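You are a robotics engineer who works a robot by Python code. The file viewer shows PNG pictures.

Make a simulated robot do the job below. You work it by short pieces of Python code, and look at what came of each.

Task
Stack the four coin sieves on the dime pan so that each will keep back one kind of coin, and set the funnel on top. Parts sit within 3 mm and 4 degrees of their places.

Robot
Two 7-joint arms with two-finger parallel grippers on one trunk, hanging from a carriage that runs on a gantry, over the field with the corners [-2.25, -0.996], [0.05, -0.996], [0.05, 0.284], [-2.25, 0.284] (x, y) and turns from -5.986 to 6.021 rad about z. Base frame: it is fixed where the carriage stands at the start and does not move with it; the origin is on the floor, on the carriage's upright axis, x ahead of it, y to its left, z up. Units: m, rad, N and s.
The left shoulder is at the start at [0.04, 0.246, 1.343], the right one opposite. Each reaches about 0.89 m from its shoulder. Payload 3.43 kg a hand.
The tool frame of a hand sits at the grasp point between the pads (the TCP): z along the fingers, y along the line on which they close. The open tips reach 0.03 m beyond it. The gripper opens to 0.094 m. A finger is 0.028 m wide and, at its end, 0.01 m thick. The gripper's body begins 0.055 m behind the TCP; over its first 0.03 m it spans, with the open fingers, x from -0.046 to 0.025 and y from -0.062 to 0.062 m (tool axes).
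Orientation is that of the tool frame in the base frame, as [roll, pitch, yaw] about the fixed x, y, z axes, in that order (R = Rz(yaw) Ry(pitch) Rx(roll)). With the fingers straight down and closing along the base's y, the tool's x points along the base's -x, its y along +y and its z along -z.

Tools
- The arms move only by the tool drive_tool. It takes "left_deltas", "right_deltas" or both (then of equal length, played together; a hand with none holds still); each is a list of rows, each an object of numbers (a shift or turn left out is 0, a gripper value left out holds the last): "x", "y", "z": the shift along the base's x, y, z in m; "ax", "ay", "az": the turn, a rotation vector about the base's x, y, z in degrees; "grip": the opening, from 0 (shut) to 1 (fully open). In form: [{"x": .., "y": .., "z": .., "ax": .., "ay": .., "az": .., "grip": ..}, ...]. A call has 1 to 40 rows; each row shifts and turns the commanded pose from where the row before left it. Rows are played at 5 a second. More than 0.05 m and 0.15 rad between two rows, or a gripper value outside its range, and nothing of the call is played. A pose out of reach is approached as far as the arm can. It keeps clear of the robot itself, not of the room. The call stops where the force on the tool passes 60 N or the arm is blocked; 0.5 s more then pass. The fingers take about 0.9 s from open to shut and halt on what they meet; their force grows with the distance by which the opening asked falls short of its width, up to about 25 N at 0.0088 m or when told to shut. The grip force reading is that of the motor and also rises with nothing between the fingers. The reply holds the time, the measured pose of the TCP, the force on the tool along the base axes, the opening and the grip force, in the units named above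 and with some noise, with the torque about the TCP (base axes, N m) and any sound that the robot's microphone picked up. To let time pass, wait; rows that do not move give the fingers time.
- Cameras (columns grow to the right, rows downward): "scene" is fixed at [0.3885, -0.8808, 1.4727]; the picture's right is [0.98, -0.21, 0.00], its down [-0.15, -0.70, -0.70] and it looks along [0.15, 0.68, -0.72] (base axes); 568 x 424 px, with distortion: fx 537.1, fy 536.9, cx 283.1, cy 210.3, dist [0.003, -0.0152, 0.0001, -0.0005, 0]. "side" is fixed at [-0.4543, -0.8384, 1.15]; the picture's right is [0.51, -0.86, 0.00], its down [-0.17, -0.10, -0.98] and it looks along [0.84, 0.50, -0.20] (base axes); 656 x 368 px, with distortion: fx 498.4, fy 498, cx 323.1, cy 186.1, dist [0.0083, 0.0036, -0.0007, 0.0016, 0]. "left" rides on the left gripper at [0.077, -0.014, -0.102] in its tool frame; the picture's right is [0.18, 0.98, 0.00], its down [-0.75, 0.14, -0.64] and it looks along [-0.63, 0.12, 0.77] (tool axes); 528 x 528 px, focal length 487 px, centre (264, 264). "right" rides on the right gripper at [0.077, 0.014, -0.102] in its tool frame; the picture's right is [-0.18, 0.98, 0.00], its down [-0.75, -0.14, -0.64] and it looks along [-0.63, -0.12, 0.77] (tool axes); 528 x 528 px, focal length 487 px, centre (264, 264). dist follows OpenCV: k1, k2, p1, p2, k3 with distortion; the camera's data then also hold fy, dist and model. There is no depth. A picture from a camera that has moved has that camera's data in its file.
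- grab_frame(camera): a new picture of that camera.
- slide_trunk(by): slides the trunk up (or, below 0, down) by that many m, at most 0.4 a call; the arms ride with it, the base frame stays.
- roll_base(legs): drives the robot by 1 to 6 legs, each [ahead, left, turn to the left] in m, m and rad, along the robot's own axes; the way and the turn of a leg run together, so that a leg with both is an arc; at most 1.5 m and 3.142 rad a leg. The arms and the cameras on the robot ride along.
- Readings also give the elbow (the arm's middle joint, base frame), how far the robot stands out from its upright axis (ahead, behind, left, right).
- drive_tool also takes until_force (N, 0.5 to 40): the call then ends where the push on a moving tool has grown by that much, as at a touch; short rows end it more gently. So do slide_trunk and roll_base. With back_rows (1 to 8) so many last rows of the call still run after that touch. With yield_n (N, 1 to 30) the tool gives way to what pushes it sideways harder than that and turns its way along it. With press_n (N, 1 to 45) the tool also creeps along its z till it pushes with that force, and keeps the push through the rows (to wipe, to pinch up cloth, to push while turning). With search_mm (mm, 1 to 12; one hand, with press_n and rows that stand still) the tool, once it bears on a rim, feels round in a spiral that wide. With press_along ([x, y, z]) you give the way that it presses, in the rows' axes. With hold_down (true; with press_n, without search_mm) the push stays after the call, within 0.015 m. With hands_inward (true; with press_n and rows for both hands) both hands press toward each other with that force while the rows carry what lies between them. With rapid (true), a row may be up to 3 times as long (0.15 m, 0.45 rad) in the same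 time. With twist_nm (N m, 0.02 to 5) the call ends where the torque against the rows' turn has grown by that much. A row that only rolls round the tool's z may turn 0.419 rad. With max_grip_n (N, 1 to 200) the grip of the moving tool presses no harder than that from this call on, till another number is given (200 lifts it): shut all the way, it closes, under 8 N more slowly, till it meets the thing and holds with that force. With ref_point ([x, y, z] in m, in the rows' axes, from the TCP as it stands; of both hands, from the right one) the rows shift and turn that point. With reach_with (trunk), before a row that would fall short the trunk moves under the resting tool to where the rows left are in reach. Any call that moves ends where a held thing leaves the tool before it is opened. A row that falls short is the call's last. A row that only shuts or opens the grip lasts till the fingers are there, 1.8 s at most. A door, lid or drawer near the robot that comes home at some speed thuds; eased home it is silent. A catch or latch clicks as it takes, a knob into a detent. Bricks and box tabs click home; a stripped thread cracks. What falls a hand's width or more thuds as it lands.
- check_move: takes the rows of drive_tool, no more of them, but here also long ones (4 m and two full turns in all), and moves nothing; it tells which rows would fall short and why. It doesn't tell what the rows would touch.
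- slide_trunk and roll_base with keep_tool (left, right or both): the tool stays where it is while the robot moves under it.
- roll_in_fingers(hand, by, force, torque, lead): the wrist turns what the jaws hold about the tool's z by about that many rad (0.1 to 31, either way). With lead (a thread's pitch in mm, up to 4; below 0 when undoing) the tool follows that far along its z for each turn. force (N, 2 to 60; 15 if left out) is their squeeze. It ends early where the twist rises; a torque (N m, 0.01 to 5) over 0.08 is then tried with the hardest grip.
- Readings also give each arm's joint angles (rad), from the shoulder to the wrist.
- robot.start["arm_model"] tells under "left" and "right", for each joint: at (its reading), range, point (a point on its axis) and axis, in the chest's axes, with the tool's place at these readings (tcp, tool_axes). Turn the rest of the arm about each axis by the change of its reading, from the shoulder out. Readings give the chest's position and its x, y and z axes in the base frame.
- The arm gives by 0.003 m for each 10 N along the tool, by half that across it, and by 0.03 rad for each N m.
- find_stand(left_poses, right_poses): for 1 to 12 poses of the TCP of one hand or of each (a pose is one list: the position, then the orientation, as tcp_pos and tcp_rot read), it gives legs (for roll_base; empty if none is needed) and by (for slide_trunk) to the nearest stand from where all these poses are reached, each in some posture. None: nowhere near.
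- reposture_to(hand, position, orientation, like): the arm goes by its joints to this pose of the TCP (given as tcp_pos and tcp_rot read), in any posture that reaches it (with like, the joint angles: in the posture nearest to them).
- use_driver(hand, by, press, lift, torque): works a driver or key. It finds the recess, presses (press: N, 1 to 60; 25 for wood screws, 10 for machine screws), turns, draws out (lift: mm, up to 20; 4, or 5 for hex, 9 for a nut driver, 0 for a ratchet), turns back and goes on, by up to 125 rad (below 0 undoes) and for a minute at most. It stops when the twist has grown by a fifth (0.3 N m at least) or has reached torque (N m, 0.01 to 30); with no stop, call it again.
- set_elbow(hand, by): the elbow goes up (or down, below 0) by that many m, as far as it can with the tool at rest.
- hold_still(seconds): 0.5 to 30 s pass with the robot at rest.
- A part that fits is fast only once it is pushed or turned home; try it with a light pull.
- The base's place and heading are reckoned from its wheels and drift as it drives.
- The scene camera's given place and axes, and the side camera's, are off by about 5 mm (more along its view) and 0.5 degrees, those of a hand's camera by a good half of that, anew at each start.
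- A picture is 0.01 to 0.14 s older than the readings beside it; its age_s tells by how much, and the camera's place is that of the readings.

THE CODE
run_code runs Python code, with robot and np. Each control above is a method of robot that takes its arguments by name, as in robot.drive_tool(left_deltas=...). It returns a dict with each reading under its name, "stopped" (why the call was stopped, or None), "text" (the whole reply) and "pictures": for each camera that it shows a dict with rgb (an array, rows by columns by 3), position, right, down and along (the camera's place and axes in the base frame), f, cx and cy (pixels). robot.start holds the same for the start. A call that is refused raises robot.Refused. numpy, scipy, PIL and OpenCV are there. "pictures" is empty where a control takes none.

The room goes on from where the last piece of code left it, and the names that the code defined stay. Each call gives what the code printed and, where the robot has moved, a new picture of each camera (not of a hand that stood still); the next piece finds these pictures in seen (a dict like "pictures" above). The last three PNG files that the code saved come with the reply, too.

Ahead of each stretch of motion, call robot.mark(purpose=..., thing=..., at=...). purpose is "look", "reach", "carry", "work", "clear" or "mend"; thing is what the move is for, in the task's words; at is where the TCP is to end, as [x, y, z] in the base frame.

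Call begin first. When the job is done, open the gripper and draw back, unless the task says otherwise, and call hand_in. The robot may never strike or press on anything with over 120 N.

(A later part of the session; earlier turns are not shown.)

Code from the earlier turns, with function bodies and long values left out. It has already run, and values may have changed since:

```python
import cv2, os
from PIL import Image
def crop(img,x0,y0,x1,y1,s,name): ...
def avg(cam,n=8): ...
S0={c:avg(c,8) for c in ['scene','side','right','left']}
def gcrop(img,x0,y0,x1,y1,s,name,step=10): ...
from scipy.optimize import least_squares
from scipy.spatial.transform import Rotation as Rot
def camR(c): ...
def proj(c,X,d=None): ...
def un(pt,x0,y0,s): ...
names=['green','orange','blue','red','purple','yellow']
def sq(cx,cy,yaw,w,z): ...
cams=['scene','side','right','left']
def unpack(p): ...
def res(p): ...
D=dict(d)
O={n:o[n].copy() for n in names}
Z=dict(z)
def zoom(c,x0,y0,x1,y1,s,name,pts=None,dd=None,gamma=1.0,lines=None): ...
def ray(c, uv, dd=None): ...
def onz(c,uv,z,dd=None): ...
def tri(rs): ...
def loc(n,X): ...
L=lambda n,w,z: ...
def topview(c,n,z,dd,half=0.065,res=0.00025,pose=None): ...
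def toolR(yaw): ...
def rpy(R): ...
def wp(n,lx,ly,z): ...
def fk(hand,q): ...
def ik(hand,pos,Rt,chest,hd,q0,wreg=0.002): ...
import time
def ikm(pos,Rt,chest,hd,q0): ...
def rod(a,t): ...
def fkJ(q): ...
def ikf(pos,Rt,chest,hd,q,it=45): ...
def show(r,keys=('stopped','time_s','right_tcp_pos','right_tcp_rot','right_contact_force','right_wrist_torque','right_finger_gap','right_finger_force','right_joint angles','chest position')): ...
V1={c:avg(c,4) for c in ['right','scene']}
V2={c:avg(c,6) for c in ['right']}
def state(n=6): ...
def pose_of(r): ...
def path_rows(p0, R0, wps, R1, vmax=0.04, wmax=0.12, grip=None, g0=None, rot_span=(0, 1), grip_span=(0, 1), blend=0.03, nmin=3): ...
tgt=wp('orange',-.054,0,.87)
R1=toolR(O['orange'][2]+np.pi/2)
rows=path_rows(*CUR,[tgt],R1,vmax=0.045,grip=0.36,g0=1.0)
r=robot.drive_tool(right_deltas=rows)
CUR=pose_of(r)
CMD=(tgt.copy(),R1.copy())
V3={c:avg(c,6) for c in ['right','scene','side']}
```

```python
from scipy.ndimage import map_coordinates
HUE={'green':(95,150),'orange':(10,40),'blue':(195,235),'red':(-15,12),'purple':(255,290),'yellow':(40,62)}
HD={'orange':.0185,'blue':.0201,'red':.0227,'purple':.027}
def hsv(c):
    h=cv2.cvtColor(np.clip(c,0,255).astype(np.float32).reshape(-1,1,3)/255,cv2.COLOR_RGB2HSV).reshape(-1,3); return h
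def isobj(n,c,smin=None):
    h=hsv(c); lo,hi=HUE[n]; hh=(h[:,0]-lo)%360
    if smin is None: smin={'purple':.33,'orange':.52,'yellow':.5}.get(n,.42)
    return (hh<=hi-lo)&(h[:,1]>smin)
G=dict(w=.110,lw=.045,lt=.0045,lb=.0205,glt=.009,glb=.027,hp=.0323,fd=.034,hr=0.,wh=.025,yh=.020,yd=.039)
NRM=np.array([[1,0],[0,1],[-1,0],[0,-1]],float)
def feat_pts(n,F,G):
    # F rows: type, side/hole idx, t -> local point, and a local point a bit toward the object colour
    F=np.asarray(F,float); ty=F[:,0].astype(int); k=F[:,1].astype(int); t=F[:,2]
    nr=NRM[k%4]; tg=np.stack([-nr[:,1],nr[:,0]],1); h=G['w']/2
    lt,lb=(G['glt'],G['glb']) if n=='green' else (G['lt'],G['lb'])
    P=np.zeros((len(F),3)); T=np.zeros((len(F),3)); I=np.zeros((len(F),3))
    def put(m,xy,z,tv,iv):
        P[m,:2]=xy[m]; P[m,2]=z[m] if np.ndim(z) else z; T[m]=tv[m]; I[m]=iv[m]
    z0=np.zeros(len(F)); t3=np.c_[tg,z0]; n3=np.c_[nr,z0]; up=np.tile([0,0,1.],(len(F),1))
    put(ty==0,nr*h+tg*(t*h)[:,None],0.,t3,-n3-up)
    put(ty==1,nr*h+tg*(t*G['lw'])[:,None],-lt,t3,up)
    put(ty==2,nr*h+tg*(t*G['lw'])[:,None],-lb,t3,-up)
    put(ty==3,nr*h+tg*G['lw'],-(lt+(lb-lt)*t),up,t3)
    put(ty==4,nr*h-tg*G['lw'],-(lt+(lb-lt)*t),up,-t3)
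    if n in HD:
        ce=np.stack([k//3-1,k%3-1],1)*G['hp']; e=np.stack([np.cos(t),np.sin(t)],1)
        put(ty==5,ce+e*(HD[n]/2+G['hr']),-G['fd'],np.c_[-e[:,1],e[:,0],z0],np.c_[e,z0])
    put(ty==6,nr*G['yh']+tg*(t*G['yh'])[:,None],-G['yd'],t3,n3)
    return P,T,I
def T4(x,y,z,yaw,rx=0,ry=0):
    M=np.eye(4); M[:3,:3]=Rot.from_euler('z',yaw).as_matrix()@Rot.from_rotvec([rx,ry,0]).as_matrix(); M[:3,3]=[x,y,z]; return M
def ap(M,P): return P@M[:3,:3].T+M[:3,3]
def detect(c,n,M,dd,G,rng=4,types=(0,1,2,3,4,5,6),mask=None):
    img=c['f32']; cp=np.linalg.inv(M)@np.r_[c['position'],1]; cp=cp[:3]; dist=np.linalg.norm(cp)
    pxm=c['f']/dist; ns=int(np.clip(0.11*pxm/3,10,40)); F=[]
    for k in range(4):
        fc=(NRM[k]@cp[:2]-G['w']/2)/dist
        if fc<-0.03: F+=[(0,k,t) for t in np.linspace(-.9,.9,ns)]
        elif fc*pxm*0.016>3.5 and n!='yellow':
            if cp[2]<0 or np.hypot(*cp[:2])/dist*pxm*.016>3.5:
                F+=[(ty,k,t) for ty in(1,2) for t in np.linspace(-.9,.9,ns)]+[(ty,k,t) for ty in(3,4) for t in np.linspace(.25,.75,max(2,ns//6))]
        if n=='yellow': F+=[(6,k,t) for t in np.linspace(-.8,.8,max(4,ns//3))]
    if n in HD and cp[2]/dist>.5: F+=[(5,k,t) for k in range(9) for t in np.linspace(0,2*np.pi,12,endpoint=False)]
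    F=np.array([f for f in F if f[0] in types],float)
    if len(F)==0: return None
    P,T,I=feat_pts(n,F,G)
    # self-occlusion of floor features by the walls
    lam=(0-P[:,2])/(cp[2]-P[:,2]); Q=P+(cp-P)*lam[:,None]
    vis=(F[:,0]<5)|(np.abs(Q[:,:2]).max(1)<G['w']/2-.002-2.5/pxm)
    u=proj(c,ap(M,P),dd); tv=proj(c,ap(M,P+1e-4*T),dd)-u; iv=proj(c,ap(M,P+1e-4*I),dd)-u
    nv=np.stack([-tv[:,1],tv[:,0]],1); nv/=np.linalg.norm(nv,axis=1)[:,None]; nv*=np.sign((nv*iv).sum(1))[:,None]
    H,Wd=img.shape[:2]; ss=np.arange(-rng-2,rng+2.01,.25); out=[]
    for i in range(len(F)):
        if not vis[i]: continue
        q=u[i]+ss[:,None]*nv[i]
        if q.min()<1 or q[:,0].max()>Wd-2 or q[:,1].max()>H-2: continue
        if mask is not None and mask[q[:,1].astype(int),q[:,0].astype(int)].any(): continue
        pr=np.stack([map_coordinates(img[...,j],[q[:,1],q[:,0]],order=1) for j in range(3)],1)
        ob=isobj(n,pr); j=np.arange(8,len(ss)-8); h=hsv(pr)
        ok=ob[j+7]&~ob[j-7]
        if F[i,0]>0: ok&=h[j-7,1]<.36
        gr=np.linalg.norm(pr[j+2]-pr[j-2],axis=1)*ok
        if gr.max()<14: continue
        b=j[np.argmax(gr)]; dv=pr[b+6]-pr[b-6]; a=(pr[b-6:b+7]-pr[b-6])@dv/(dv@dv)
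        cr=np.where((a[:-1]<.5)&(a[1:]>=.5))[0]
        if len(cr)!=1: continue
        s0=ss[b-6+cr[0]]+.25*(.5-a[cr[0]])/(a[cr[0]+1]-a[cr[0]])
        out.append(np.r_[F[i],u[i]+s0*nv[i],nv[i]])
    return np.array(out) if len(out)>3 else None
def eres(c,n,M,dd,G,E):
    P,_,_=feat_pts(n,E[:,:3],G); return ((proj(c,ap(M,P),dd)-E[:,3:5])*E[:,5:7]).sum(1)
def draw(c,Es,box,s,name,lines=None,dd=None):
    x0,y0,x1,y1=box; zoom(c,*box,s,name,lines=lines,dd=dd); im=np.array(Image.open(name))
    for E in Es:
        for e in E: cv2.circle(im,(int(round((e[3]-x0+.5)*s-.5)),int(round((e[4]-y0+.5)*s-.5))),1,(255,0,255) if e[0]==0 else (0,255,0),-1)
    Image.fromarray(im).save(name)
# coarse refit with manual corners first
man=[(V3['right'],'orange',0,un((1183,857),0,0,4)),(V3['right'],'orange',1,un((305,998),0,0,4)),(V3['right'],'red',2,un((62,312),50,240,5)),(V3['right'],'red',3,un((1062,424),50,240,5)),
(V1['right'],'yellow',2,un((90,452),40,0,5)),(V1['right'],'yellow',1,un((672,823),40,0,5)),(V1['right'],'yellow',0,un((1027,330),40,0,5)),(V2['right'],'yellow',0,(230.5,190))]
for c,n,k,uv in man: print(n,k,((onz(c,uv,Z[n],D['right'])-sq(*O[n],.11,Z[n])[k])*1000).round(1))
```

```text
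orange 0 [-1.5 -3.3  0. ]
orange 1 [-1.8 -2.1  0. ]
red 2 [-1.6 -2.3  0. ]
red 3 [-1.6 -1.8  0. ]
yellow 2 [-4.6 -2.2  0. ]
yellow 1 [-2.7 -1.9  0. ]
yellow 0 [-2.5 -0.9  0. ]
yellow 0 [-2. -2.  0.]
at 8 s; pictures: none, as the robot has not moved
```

```python
def se2cam(c,s):
    # camera given in the pre-drive frame -> present frame
    R=Rot.from_euler('z',s[2]).as_matrix(); q=dict(c); c0=np.array([.6,-.3,0])
    q['position']=R@(np.array(c['position'])-c0)+c0+[s[0],s[1],0]
    for k in('right','down','along'): q[k]=R@np.array(c[k])
    return q
SC=V1['scene']; SD=V3['side']
imgs=[('scene',SC,'fix'),('scene',S0['scene'],'fix'),('side',S0['side'],'fix'),('right',S0['right'],'pre'),('left',S0['left'],'pre'),('right',V1['right'],'h'),('right',V2['right'],'h'),('right',V3['right'],'h')]
GK=['w','lw','lt','lb','glt','glb','hp','fd','hr','yh','yd']
def unp(p):
    M={}; zz={n:p[18] for n in names}; zz['green']=p[19]; zz['yellow']=p[20]
    for i,n in enumerate(names): M[n]=T4(p[3*i],p[3*i+1],zz[n],p[3*i+2])
    d={c:p[21+6*i:27+6*i] for i,c in enumerate(cams)}; s=p[45:48]
    g=dict(G); g.update(zip(GK,p[48:48+len(GK)])); e=p[48+len(GK):].reshape(-1,6)
    return M,d,s,g,e
def camof(i,d,s,e):
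    nm,c,kind=imgs[i]
    return (se2cam(c,s) if kind!='h' else c),(d[nm]+(e[i] if kind!='fix' else 0))
p=np.r_[np.concatenate([O[n]+[-.002,-.002,0] for n in names]),Z['red'],Z['green'],Z['yellow'],np.concatenate([D[c] for c in cams]),-.002,-.002,0,[G[k] for k in GK],np.zeros(6*len(imgs))]
gp=np.array([G[k] for k in GK])
def run_ba(p,rngs=(5,3,2)):
  for rng in rngs:
    M,d,s,g,e=unp(p); obs=[]
    for i in range(len(imgs)):
        c,dd=camof(i,d,s,e)
        for n in (imgs[i][1].get('objs') or names):
            if np.any((ap(M[n],np.zeros((1,3)))-c['position'])@c['along']<.03): continue
            E=detect(c,n,M[n],dd,g,rng=rng if c['f']<490 else min(rng,2))
            if E is not None: obs.append((i,n,E))
    def f(p):
        M,d,s,g,e=unp(p); r=[]; cc=[camof(i,d,s,e) for i in range(len(imgs))]
        for i,n,E in obs:
            x=eres(cc[i][0],n,M[n],cc[i][1],g,E)/0.4; r.append(np.sign(x)*np.sqrt(np.log1p(x*x))*0.5)
        for c in cams:
            sp,sr=(0.005,0.007) if c in('scene','side') else (0.0022,0.004); r+=[d[c][:3]/sp,d[c][3:]/sr]
        r+=[s/[.004,.004,.008],(e/[.0005,.0005,.0005,.001,.001,.001]).ravel(),(p[48:48+len(GK)]-gp)/.003]
        return np.concatenate(r)
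    so=least_squares(f,p,x_scale=0.001,max_nfev=12); p=so.x
  return p,obs,so
t=time.time(); p,obs,so=run_ba(p); print(time.time()-t)
M,d,s_,g,e=unp(p)
for n in names: print(n,M[n][:3,3].round(4),round(np.degrees(np.arctan2(M[n][1,0],M[n][0,0])),2))
print({k:round(float(v),4) for k,v in g.items()}); print({k:v.round(4) for k,v in d.items()},s_.round(4)); print(e.round(4))
for i,n,E in obs:
    c,dd=camof(i,d,s_,e); x=eres(c,n,M[n],dd,g,E); print(i,n,len(E),round(np.median(np.abs(x)),2),end=' | ')
print(np.sqrt(np.diag(np.linalg.inv(so.jac.T@so.jac)))[:21].round(4))
for i,box,sc,nm in[(0,(230,140,500,410),4,'a.png'),(2,(240,190,480,300),5,'b.png'),(7,(0,0,528,380),2,'c.png')]:
    c,dd=camof(i,d,s_,e); draw(c,[E for j,n,E in obs if j==i],box,sc,nm,lines=[ap(M[n],sq(0,0,0,g['w'],0)) for n in names],dd=dd)
```

```text
30.661820888519287
green [ 0.527  -0.3209  0.7926] -8.06
orange [ 0.6823 -0.4917  0.7831] 5.99
blue [ 0.5282 -0.167   0.7831] -9.7
red [ 0.7113 -0.3284  0.7831] -14.48
purple [ 0.5174 -0.4772  0.7831] -0.75
yellow [ 0.722  -0.1743  0.7947] -15.52
{'w': 0.1113, 'lw': 0.0471, 'lt': 0.005, 'lb': 0.0219, 'glt': 0.009, 'glb': 0.026, 'hp': 0.032, 'fd': 0.0327, 'hr': -0.0004, 'wh': 0.025, 'yh': 0.0199, 'yd': 0.0404}
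{'scene': array([-0.0006, -0.0036,  0.0058,  0.0014,  0.0004,  0.003 ]), 'side': array([ 0.0022,  0.0042, -0.0011,  0.0034,  0.0057, -0.0016]), 'right': array([ 0.0002,  0.0007, -0.0034, -0.0048, -0.0027, -0.0033]), 'left': array([-0.0004, -0.0014,  0.0014, -0.004 , -0.0009,  0.0007])} [-0.0018 -0.0018  0.0016]
[[-0.     -0.      0.      0.      0.      0.    ]
 [ 0.      0.      0.      0.      0.     -0.    ]
 [-0.     -0.     -0.     -0.      0.     -0.    ]
 [-0.     -0.0002  0.0002  0.0005 -0.0004 -0.0005]
 [-0.     -0.0001  0.0001 -0.0002 -0.0001  0.    ]
 [-0.0002  0.     -0.0001 -0.0002 -0.     -0.0005]
 [ 0.0003  0.0001 -0.     -0.0001  0.0002  0.0001]
 [-0.0001  0.0001 -0.0002 -0.0006 -0.      0.0007]]
0 green 91 0.23 | 0 orange 173 0.18 | 0 blue 151 0.12 | 0 red 160 0.12 | 0 purple 168 0.12 | 0 yellow 50 0.15 | 1 green 93 0.24 | 1 orange 173 0.17 | 1 blue 152 0.13 | 1 red 160 0.13 | 1 purple 165 0.15 | 1 yellow 51 0.15 | 2 green 62 0.23 | 2 orange 49 0.12 | 2 blue 76 0.11 | 2 red 43 0.12 | 2 purple 67 0.14 | 2 yellow 26 0.17 | 3 green 64 0.24 | 3 orange 219 0.12 | 3 red 88 0.1 | 3 purple 244 0.24 | 4 blue 73 0.21 | 4 yellow 87 0.13 | 5 red 11 0.23 | 5 yellow 163 0.25 | 6 yellow 85 0.2 | 7 green 28 0.24 | 7 orange 118 0.32 | 7 red 63 0.14 | 7 purple 92 0.18 | [0.001  0.001  0.0035 0.0009 0.0009 0.0027 0.001  0.0011 0.0034 0.0007
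 0.0008 0.0029 0.001  0.0011 0.0026 0.0008 0.0008 0.0029 0.0017 0.0017
 0.0017]
at 8 s; pictures: a.png, b.png, c.png
```

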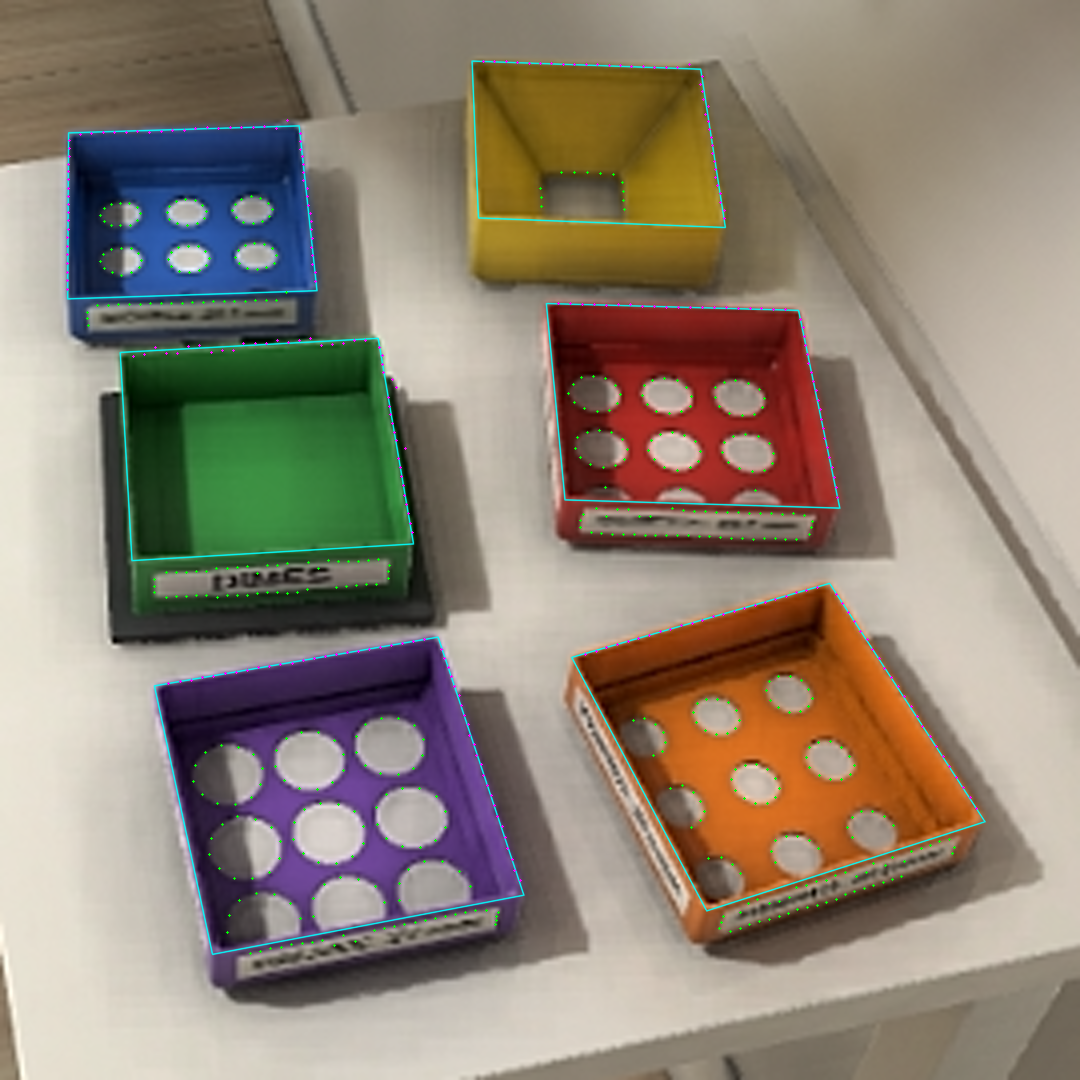

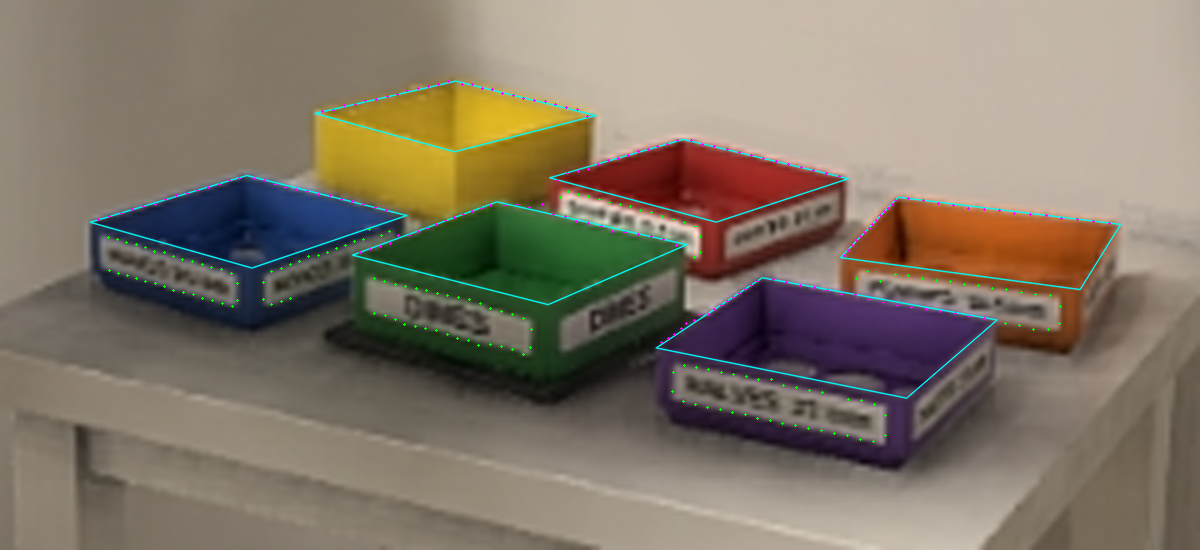

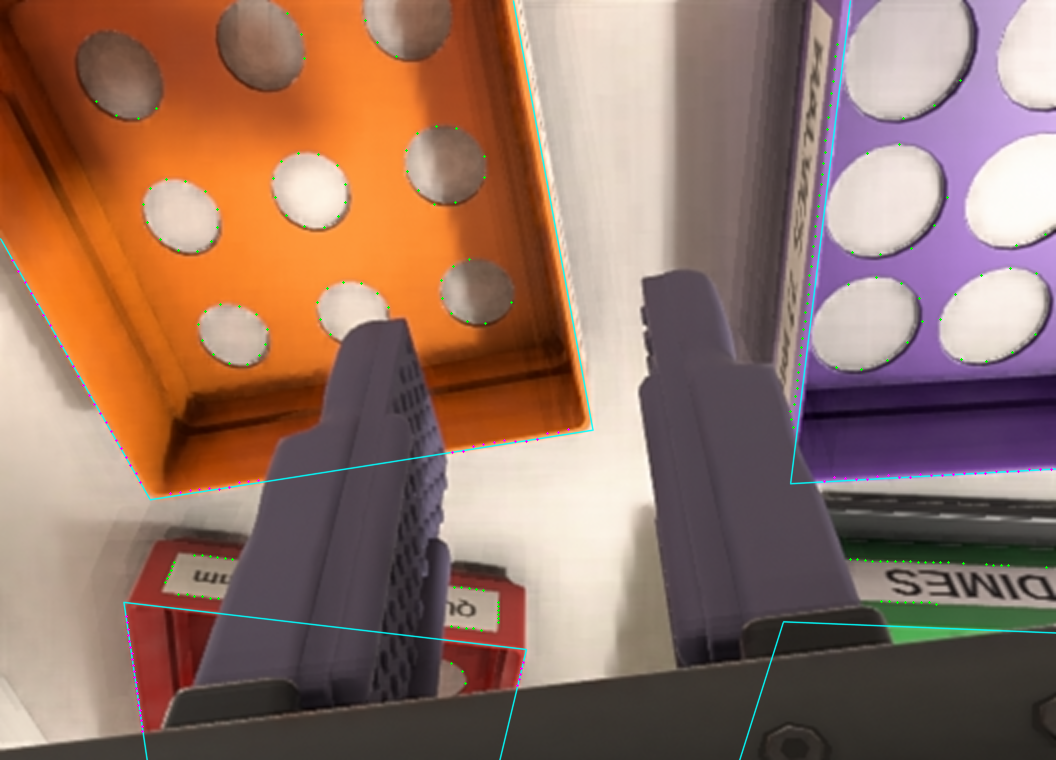

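```python
G=dict(g); D={k:v.copy() for k,v in d.items()}; MO={n:M[n].copy() for n in names}
def yawof(M): return np.arctan2(M[1,0],M[0,0])
O={n:np.array([M[n][0,3],M[n][1,3],yawof(M[n])]) for n in names}; Z={n:M[n][2,3] for n in names}
# camera in tool frame
pT,RT=CUR; c=V3['right']
CT=dict(c); CT['position']=RT.T@(c['position']-pT)
for k in('right','down','along'): CT[k]=RT.T@c[k]
print(CT['position'],CT['right'],CT['down'],CT['along'])
for uv in [(202.5,159.5),(321,138.5),(110,175),(423,123)]: print(uv,onz(CT,uv,0.03,D['right']).round(4),onz(CT,uv,0.03).round(4))
Mi=np.linalg.inv(MO['orange'])
def onplane_local(c,uv,M,axis,val,dd):
    p_,v=ray(c,uv,dd); Mi=np.linalg.inv(M); p_=ap(Mi,p_[None])[0]; v=Mi[:3,:3]@v
    return (p_+v*(val-p_[axis])/v[axis]).round(4)
print('ledge top',onplane_local(V3['right'],un((1000,770),0,0,4),MO['orange'],1,.0535,D['right']))
print('ledge front',onplane_local(V3['right'],un((1000,754),0,0,4),MO['orange'],2,-.025,D['right']))
print('floor edge',onplane_local(V3['right'],un((1000,708),0,0,4),MO['orange'],2,-.0322,D['right']))
print('red wall bottom',onplane_local(V3['right'],un((1060,268),50,240,5),MO['red'],1,-.0555,D['right']),onplane_local(V3['right'],un((143,153),50,240,5),MO['red'],1,-.0555,D['right']))
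print('red foot corner',onz(V3['right'],un((1012,240),50,240,5),Z['red']-.034,D['right']),loc('red',onz(V3['right'],un((1012,240),50,240,5),Z['red']-.034,D['right'])),loc('red',onz(V3['right'],un((195,147),50,240,5),Z['red']-.034,D['right'])))
```

```text
[ 0.07750882  0.01285635 -0.09948888] [-1.82871236e-01  9.83107516e-01  1.16893577e-04] [-0.75326362 -0.14006584 -0.64263378] [-0.63188399 -0.11770685  0.76617305]
(202.5, 159.5) [ 0.0128 -0.0184  0.03  ] [ 0.0135 -0.0175  0.03  ]
(321, 138.5) [0.0132 0.0175 0.03  ] [0.0137 0.0175 0.03  ]
(110, 175) [ 0.0128 -0.048   0.03  ] [ 0.0136 -0.0462  0.03  ]
(423, 123) [0.0127 0.0467 0.03  ] [0.0131 0.046  0.03  ]
ledge top [-0.0333  0.0535 -0.0233]
ledge front [-0.0335  0.0522 -0.025 ]
floor edge [-0.0338  0.0498 -0.0322]
red wall bottom [-0.0548 -0.0555 -0.0258] [ 0.0541 -0.0555 -0.026 ]
red foot corner [ 0.6506328  -0.36595336  0.74906146] [-0.0493 -0.0515  0.7491] [ 0.0507 -0.05    0.7491]
at 8 s; pictures: none, as the robot has not moved
```

```python
for i in range(3):
    q=robot.grab_frame(camera='right'); print(q['pictures']['right']['position'],q['pictures']['right']['along'],q['pictures']['right']['age_s'],q['text'][:200])
CAMT=np.array([.077,.014,-.102]); RCT=camR(CT)
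def tcp_from_cam(c):
    Rt=camR(c).T@RCT0; return np.array(c['position'])-Rt@CAMT,Rt
R0_=Rot.from_euler('xyz',robot.start['right_tcp_rot']).as_matrix(); RCT0=camR(S0['right'])@R0_
print(RCT0.round(4),RCT.round(4))
RCT0=(Rot.from_matrix([RCT0,RCT]).mean()).as_matrix()
for c in (S0['right'],V1['right'],V2['right'],V3['right'],seen['right']): 
    a,b=tcp_from_cam(c); print(a.round(4),np.round(rpy(b),4))
print(CMD[0],np.round(rpy(CMD[1]),4))
```

```text
[ 0.6236 -0.5714  0.9684] [ 0.0592  0.6419 -0.7646] 0.121 taken
[ 0.6236 -0.5714  0.9684] [ 0.0592  0.6419 -0.7646] 0.121 taken
[ 0.6236 -0.5714  0.9684] [ 0.0592  0.6419 -0.7646] 0.121 taken
[[-0.1833  0.9831 -0.0032]
 [-0.7524 -0.1424 -0.6432]
 [-0.6327 -0.1154  0.7657]] [[-1.829e-01  9.831e-01  1.000e-04]
 [-7.532e-01 -1.400e-01 -6.427e-01]
 [-6.318e-01 -1.177e-01  7.661e-01]]
[ 0.3917 -0.4884  1.0882] [ 3.1416e+00 -4.0000e-04 -3.1412e+00]
[ 0.6316 -0.1081  1.0877] [-3.1405e+00 -3.1000e-03 -2.5835e+00]
[ 0.6325 -0.1077  0.8985] [-3.1409e+00 -3.0000e-03 -2.5831e+00]
[ 0.6306 -0.4932  0.8666] [-3.1374e+00  1.4000e-03 -1.4758e+00]
[ 0.6306 -0.4932  0.8666] [-3.1374e+00  1.4000e-03 -1.4758e+00]
[ 0.62971363 -0.49473262  0.87      ] [ 3.1416  0.     -1.476 ]
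at 8 s; pictures: none, as the robot has not moved
```

```python
HW=G['w']/2-0.001
def grasp_pose(Mn,depth=.017,lx=None):
    return ap(Mn,np.array([[-HW if lx is None else lx,0,.03-depth]]))[0],toolR(yawof(Mn)+np.pi/2)
pc,Rc=tcp_from_cam(V3['right']); gp_,gR=grasp_pose(MO['orange'])
rows=path_rows(pc,CUR[1],[gp_],gR,vmax=0.022)+[dict(grip=0.0)]
print(gp_,len(rows))
robot.mark(purpose='reach',thing='pennies sieve',at=[float(x) for x in gp_])
r=robot.drive_tool(right_deltas=rows); show(r); CUR=pose_of(r)
V4={c:avg(c,6) for c in ['right','scene','side']}
print(tcp_from_cam(V4['right'])[0])
```

```text
[ 0.62792913 -0.49743041  0.79606146] 6
{'stopped': None, 'time_s': 10.4, 'right_tcp_pos': [0.6256, -0.4991, 0.7995], 'right_tcp_rot': [3.14, -0.006, -1.466], 'right_contact_force': [-1.0, -0.2, 0.3], 'right_wrist_torque': [-0.03, -0.02, 0.0], 'right_finger_gap': 0.0, 'right_finger_force': 19.8, 'right_joint angles': [-0.077, 1.845, -0.965, 1.147, -0.644, 0.627, 0.216], 'chest position': [0.0402, 0.0999, 1.1511]}
[ 0.62493775 -0.49823886  0.79856798]
at 10 s; pictures: scene, right, side
```

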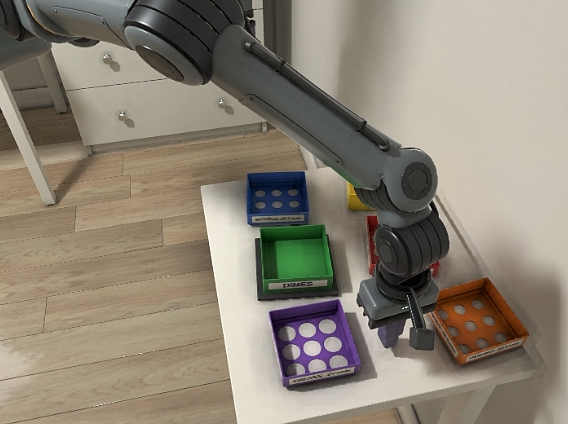

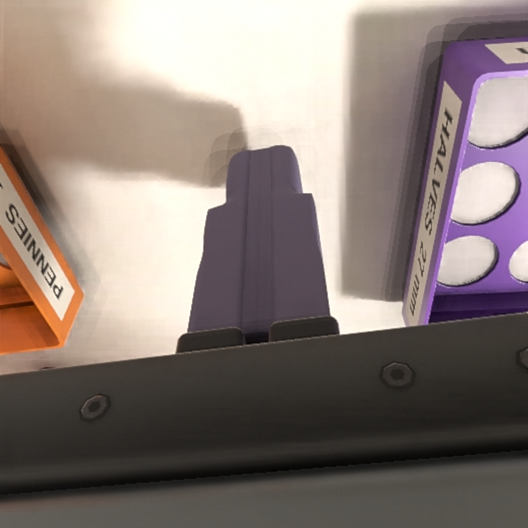

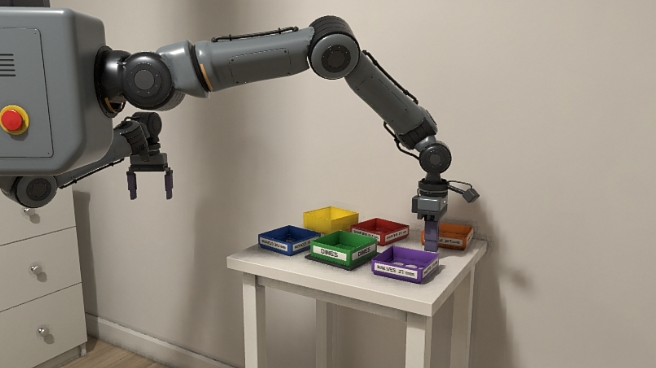

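```python
print(r['text'])
def fit_obj(n,M0,views,rngs=(6,4,2),free=(0,1,3),verbose=True,sig=None):
    # views: list of (cam, dd); free: indices into x,y,z,yaw,rx,ry
    def Mof(x):
        v=np.zeros(6); v[list(free)]=x
        M=M0.copy(); M[:3,3]+=v[:3]; M[:3,:3]=Rot.from_rotvec([v[4],v[5],v[3]]).as_matrix()@M0[:3,:3]; return M
    x=np.zeros(len(free))
    for rng in rngs:
        ob=[(c,dd,detect(c,n,Mof(x),dd,G,rng=rng if c['f']<490 else min(rng,3),mask=c.get('mask'))) for c,dd in views]
        ob=[o_ for o_ in ob if o_[2] is not None]
        def f(x):
            M=Mof(x); r_=np.concatenate([eres(c,n,M,dd,G,E) for c,dd,E in ob])/0.4
            return np.r_[np.sign(r_)*np.sqrt(np.log1p(r_*r_))*.5,x/np.array([.02,.02,.02,.2,.2,.2])[list(free)]]
        so=least_squares(f,x,x_scale=.001); x=so.x
    M=Mof(x)
    if verbose: print(n,M[:3,3].round(4),'yaw',round(np.degrees(yawof(M)),2),'tilt',np.degrees(M[:2,2]).round(2),[(len(E),round(float(np.median(np.abs(eres(c,n,M,dd,G,E)))),2)) for c,dd,E in ob],'sd',np.sqrt(np.diag(np.linalg.inv(so.jac.T@so.jac))).round(4))
    return M,ob
zoom(V4['scene'],400,250,568,400,7,'a.png')
zoom(V4['side'],390,200,510,290,8,'b.png')
zoom(V4['right'],0,100,360,380,3,'c.png')
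```

```text
time_s: 10.4
left_tcp_pos: [0.5256, 0.3237, 0.8447]
left_tcp_rot: [-3.14, 0.002, -2.584]
left_contact_force: [0.2, 0.1, 0.4]
left_wrist_torque: [0.01, 0.04, 0.01]
left_finger_gap: 0.0941
left_finger_force: 0.0
left_joint angles: [0.653, -0.305, -0.586, 1.295, 0.323, -2.012, 0.347]
left_elbow: [0.1853, 0.3457, 0.9156]
right_tcp_pos: [0.6256, -0.4991, 0.7995]
right_tcp_rot: [3.14, -0.006, -1.466]
right_contact_force: [-1.0, -0.2, 0.3]
right_wrist_torque: [-0.03, -0.02, 0.0]
right_finger_gap: 0.0
right_finger_force: 19.8
right_joint angles: [-0.077, 1.845, -0.965, 1.147, -0.644, 0.627, 0.216]
right_elbow: [0.4016, -0.3571, 1.2174]
right joints allow a turn about the tool's z of: [3.142, -4.189]
trunk travel left (down, up): [-0.386, 0.395]
robot x, y, heading: [0.038, 0.1007, 0.557]
stands out: [0.58, 0.094, 0.318, 0.908]
chest position: [0.0402, 0.0999, 1.1511]
chest axes: [[0.8476, 0.5306, 0.0], [-0.5306, 0.8476, 0.0], [0.0, 0.0, 1.0]]
at 10 s; pictures: a.png, b.png, c.png
```

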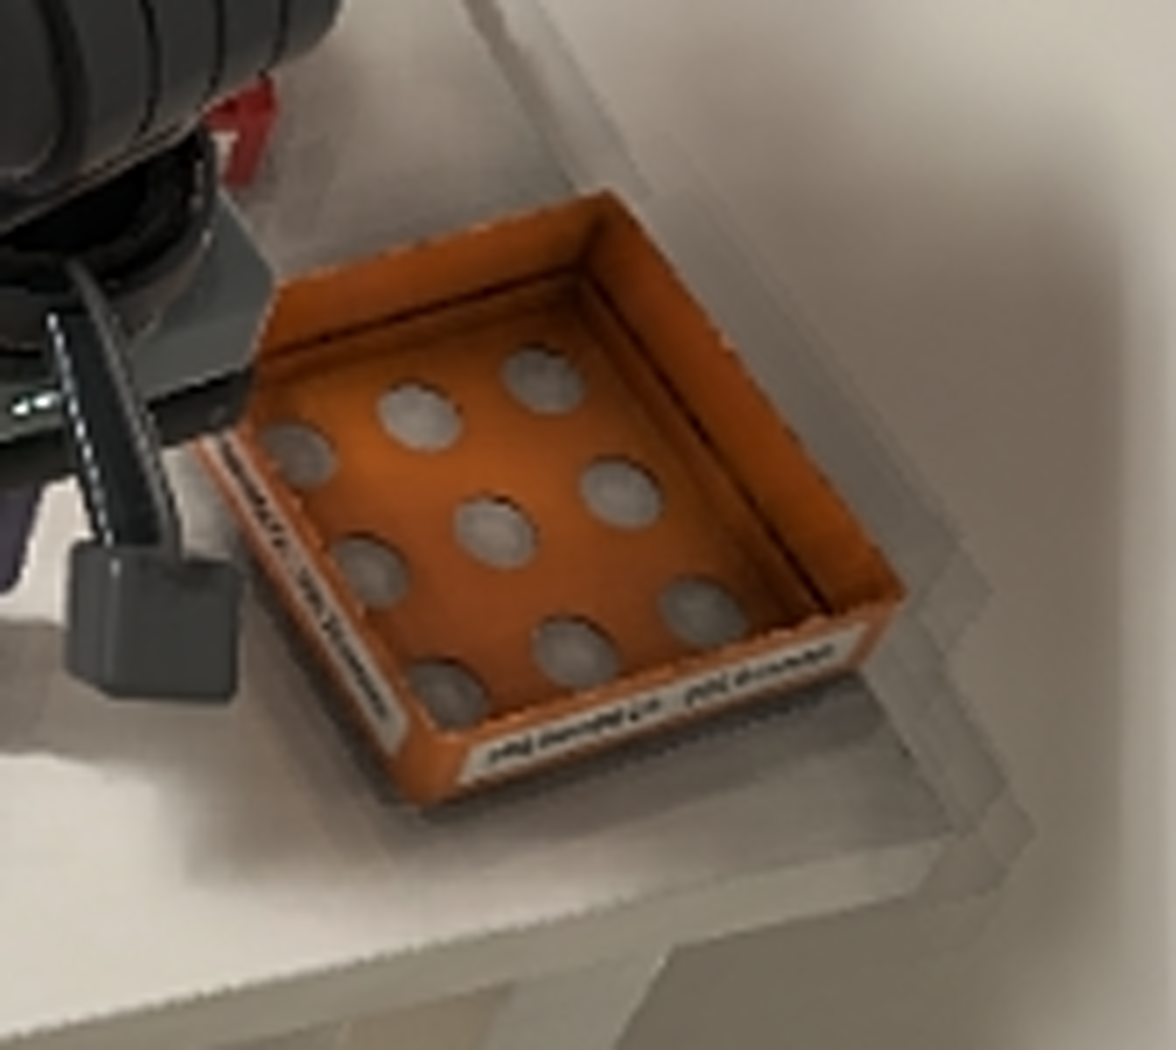

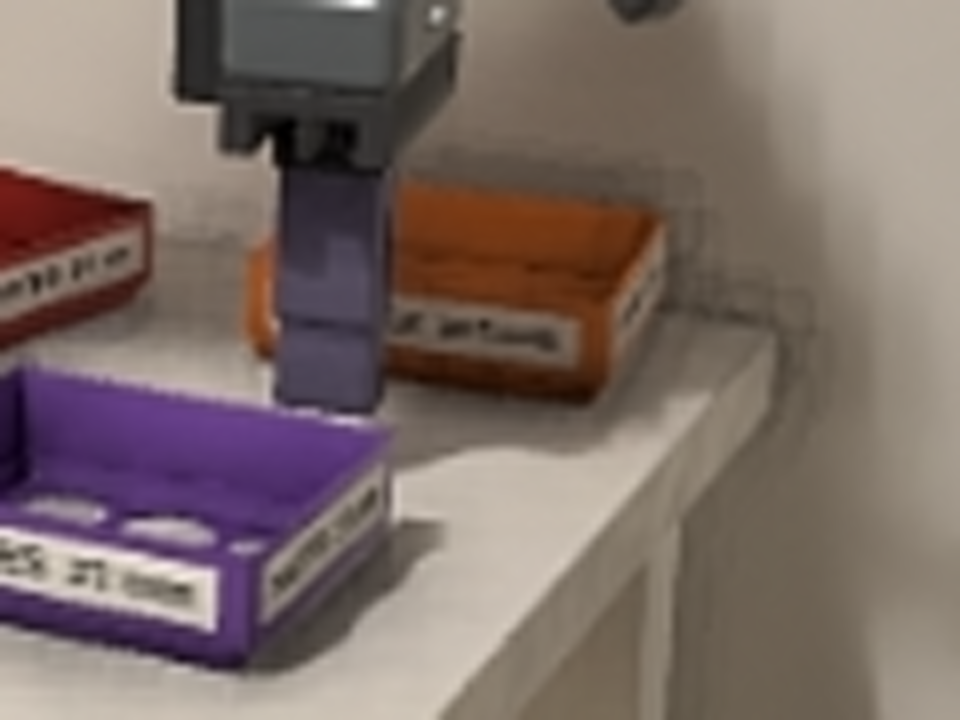

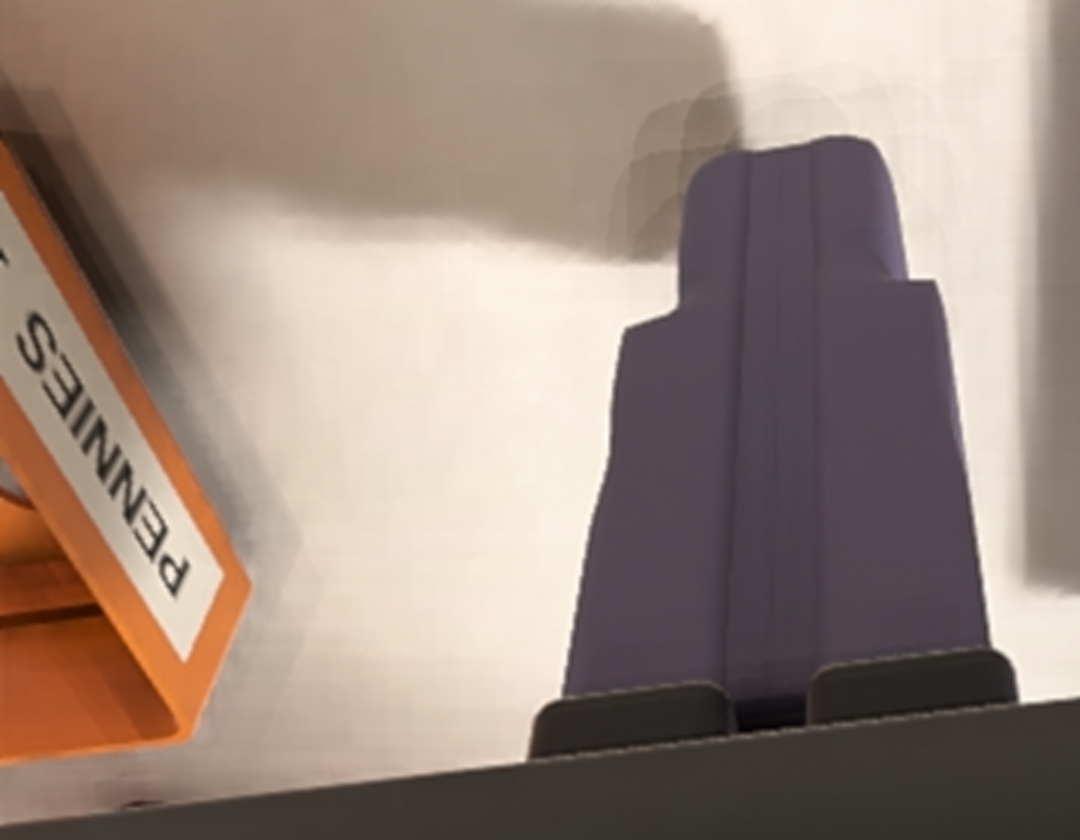

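```python
cs=[onz(V4['scene'],un(q,400,250,7),Z['orange'],D['scene']) for q in [(607,188),(908,598),(432,746)]]
print(np.round(cs,4)); ce=(cs[0]+cs[2])/2; v=cs[1]-cs[2]
M0=T4(ce[0],ce[1],Z['orange'],np.arctan2(v[1],v[0]))
Mo,ob=fit_obj('orange',M0,[(V4['scene'],D['scene']),(V4['side'],D['side'])])
Mo2,ob=fit_obj('orange',Mo,[(V4['right'],D['right'])],rngs=(10,5,3))
Mp,ob=fit_obj('purple',MO['purple'],[(V4['right'],D['right'])],rngs=(8,5,3),free=(0,1,2,3))
print(MO['purple'][:3,3])
for n in ('green','purple','blue'): fit_obj(n,MO[n],[(V4['scene'],D['scene']),(V4['side'],D['side'])])
fit_obj('red',MO['red'],[(V4['side'],D['side'])],free=(1,3))
print('table corner',onz(V4['scene'],un((945,835),400,250,7),.749,D['scene']))
gp_,gR=grasp_pose(Mo)
print(gp_,ikf(gp_,gR,np.array(r['chest position']),.557,np.array(r['right_joint angles'])))
```

```text
[[ 0.8177 -0.4295  0.7831]
 [ 0.8287 -0.5414  0.7831]
 [ 0.7166 -0.5517  0.7831]]
orange [ 0.7684 -0.4911  0.7831] yaw 5.32 tilt [0. 0.] [(151, 0.24), (32, 0.19)] sd [0.0002 0.0002 0.0045]
orange [ 0.7657 -0.4916  0.7831] yaw 5.57 tilt [0. 0.] [(55, 0.29)] sd [0.0001 0.0002 0.0048]
purple [ 0.5153 -0.4778  0.7846] yaw 0.65 tilt [0. 0.] [(64, 1.04)] sd [0.0003 0.0003 0.0006 0.0023]
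[ 0.51742827 -0.47721853  0.78306146]
green [ 0.5288 -0.3187  0.7926] yaw -8.2 tilt [0. 0.] [(82, 0.2), (79, 0.31)] sd [0.0003 0.0003 0.0058]
purple [ 0.519  -0.4752  0.7831] yaw -0.85 tilt [0. 0.] [(169, 0.12), (68, 0.16)] sd [0.0002 0.0001 0.0038]
blue [ 0.5302 -0.165   0.7831] yaw -9.87 tilt [0. 0.] [(151, 0.12), (76, 0.11)] sd [0.0002 0.0003 0.0052]
red [ 0.7113 -0.3271  0.7831] yaw -14.71 tilt [0. 0.] [(42, 0.24)] sd [0.0015 0.0229]
table corner [ 0.82839884 -0.57788825  0.749     ]
[ 0.71399923 -0.49621205  0.79606146] (array([-1.15497017,  1.92358237, -0.3203694 ,  0.75166309, -0.12481712,
        0.95581404,  0.69720307]), np.float64(1.857658569884155e-10), np.float64(-0.003050168882795745), array([ 0.46805076, -0.30216942,  1.1675664 ]))
at 10 s; pictures: none, as the robot has not moved
```

```python
SE=s_.copy()
def FIX(V): return [(se2cam(V[k],SE),D[k]) for k in ('scene','side')]
Mo,ob=fit_obj('orange',T4(.7666,-.4927,Z['orange'],np.radians(5.4)),FIX(V4))
for n in ('green','purple','blue'): fit_obj(n,MO[n],FIX(V4))
print('wall foot',[onz(V1['right'],q,0.0,D['right']).round(3) for q in [(300,38),(500,128)]],'table back edge',[onz(V1['right'],q,.749,D['right']).round(3) for q in [(10,121),(224,190)]])
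MO['orange']=Mo
def tcp_est(r,c):
    a=np.array(r['right_tcp_pos']); b=tcp_from_cam(c)[0]; return (a+b)/2
pc=tcp_est(r,V4['right']); gp_,gR=grasp_pose(Mo,depth=.018)
rows=path_rows(pc,CUR[1],[pc+[.005,0,.045],np.r_[gp_[:2],pc[2]+.045],gp_],gR,vmax=0.028,grip=0.3,g0=0.0,grip_span=(0.05,.5),blend=.022)
print(len(rows),gp_); print(robot.check_move(right_deltas=rows)['text'])
print(np.cumsum([[q['x'],q['y'],q['z']] for q in rows],0).round(3)+pc.round(3))
```

```text
orange [ 0.7669 -0.4927  0.7831] yaw 5.41 tilt [0. 0.] [(152, 0.24), (32, 0.19)] sd [0.0002 0.0002 0.0045]
green [ 0.5271 -0.3207  0.7926] yaw -8.11 tilt [0. 0.] [(82, 0.2), (79, 0.31)] sd [0.0003 0.0003 0.0058]
purple [ 0.5175 -0.4772  0.7831] yaw -0.76 tilt [0. 0.] [(169, 0.12), (68, 0.16)] sd [0.0002 0.0001 0.0038]
blue [ 0.5282 -0.1669  0.7831] yaw -9.78 tilt [0. 0.] [(151, 0.11), (76, 0.11)] sd [0.0002 0.0003 0.0052]
wall foot [array([0.831, 0.054, 0.   ]), array([0.841, 0.625, 0.   ])] table back edge [array([ 0.829, -0.294,  0.749]), array([ 0.827, -0.079,  0.749])]
9 [ 0.71253698 -0.49786519  0.79506146]
every row is in reach
[[ 0.626 -0.499  0.804]
 [ 0.627 -0.499  0.819]
 [ 0.635 -0.499  0.839]
 [ 0.659 -0.499  0.844]
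 [ 0.686 -0.498  0.844]
 [ 0.709 -0.498  0.836]
 [ 0.712 -0.498  0.815]
 [ 0.712 -0.498  0.801]
 [ 0.712 -0.498  0.795]]
at 10 s; pictures: scene, side
```

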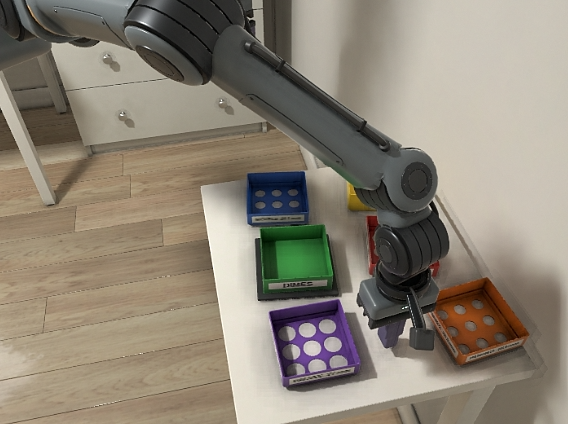

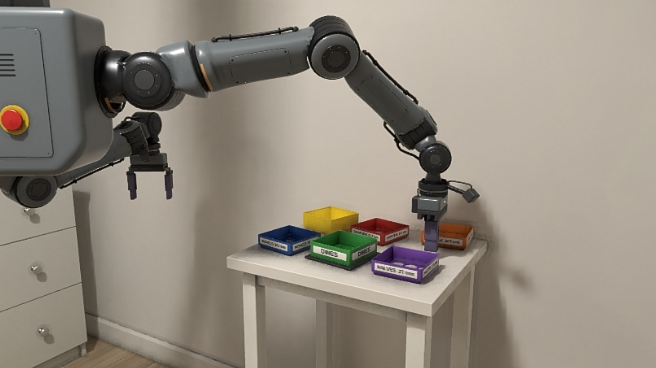

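```python
rows=path_rows(pc,CUR[1],[pc+[.005,0,.045],np.r_[gp_[:2],pc[2]+.045],gp_],gR,vmax=0.023,grip=0.3,g0=0.0,grip_span=(0.05,.45),blend=.022)
robot.mark(purpose='mend',thing='pennies sieve',at=[float(x) for x in gp_])
r=robot.drive_tool(right_deltas=rows); show(r); CUR=pose_of(r)
V5={c:avg(c,5) for c in ['right','scene','side']}
print(tcp_from_cam(V5['right'])[0])
def toolcam(c):
    q=dict(c); q['position']=CAMT.copy(); q['right'],q['down'],q['along']=RCT0; return q
def inhand(n,c,M0,rngs=(14,8,4,2),free=(0,1,2,3,4,5),verbose=True):
    # frame H: tool frame turned so that z is up and x points into the part (tool -y)
    q=dict(c); q['position']=RH@CAMT; q['right'],q['down'],q['along']=RCT0@RH.T
    M,ob=fit_obj(n,M0,[(q,D['right'])],rngs=rngs,free=free,verbose=verbose); return M,ob,q
RH=toolR(np.pi/2)   # tool -> H
Mh,ob,q=inhand('orange',V5['right'],T4(HW,0,-.012,0),free=(0,1,2,3))
draw(q,[ob[0][2]],(0,0,528,380),2,'a.png',lines=[ap(Mh,sq(0,0,0,G['w'],0))],dd=D['right'])
```

```text
{'stopped': None, 'time_s': 13.0, 'right_tcp_pos': [0.7138, -0.4955, 0.7981], 'right_tcp_rot': [3.141, 0.003, -1.473], 'right_contact_force': [0.3, -0.3, 0.3], 'right_wrist_torque': [0.0, 0.0, 0.01], 'right_finger_gap': 0.028, 'right_finger_force': 0.1, 'right_joint angles': [-1.15, 1.923, -0.344, 0.752, -0.094, 0.962, 0.717], 'chest position': [0.0406, 0.1012, 1.1521]}
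[ 0.71262695 -0.49682746  0.79706205]
orange [ 0.0529 -0.0019 -0.0147] yaw -0.13 tilt [0. 0.] [(123, 0.33)] sd [0.0001 0.0001 0.0002 0.0014]
at 13 s; pictures: scene, right, side, a.png
```

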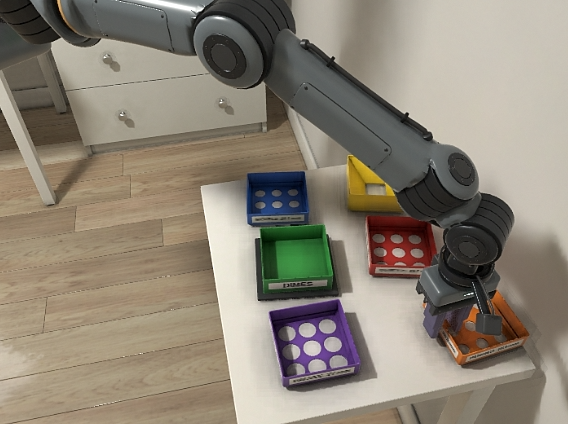

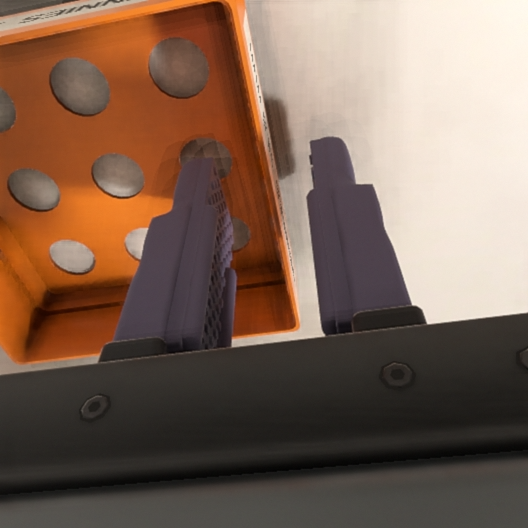

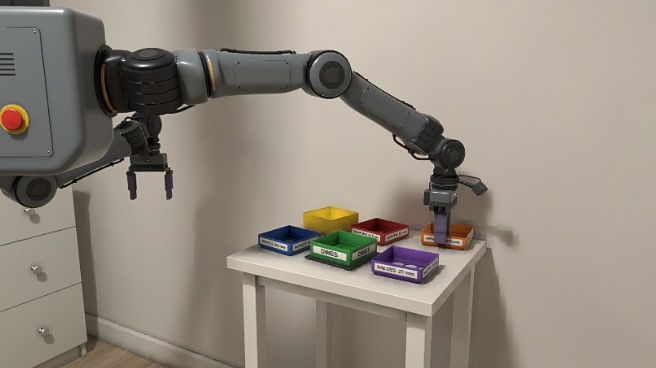

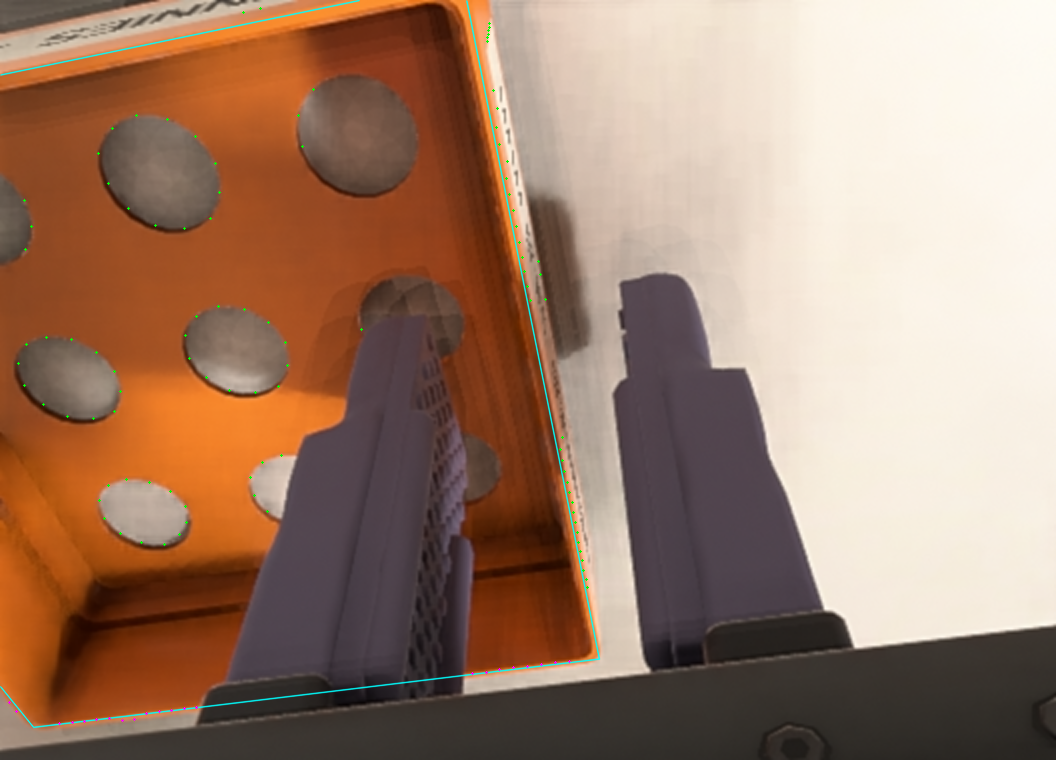

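```python
robot.mark(purpose='mend',thing='pennies sieve',at=[.7115,-.4985,.795])
r=robot.drive_tool(right_deltas=[dict(x=-.0014,y=-.002,z=-.0028,grip=.17),dict(grip=.06),dict(grip=.004)],max_grip_n=10); show(r); CUR=pose_of(r)
V6={c:avg(c,4) for c in ['right']}
Mh,ob,q=inhand('orange',V6['right'],T4(HW,0,-.012,0))
```

```text
{'stopped': None, 'time_s': 14.8, 'right_tcp_pos': [0.7113, -0.4972, 0.7951], 'right_tcp_rot': [3.141, 0.003, -1.473], 'right_contact_force': [-0.3, 1.0, -0.4], 'right_wrist_torque': [0.0, -0.05, -0.03], 'right_finger_gap': 0.0014, 'right_finger_force': 24.6, 'right_joint angles': [-1.161, 1.918, -0.335, 0.747, -0.091, 0.96, 0.716], 'chest position': [0.0405, 0.1013, 1.1521]}
orange [ 0.0538 -0.0011 -0.0107] yaw -0.14 tilt [ 0.11 -0.08] [(118, 0.3)] sd [0.0001 0.0001 0.0003 0.0017 0.0036 0.0038]
at 15 s; pictures: scene, right, side
```

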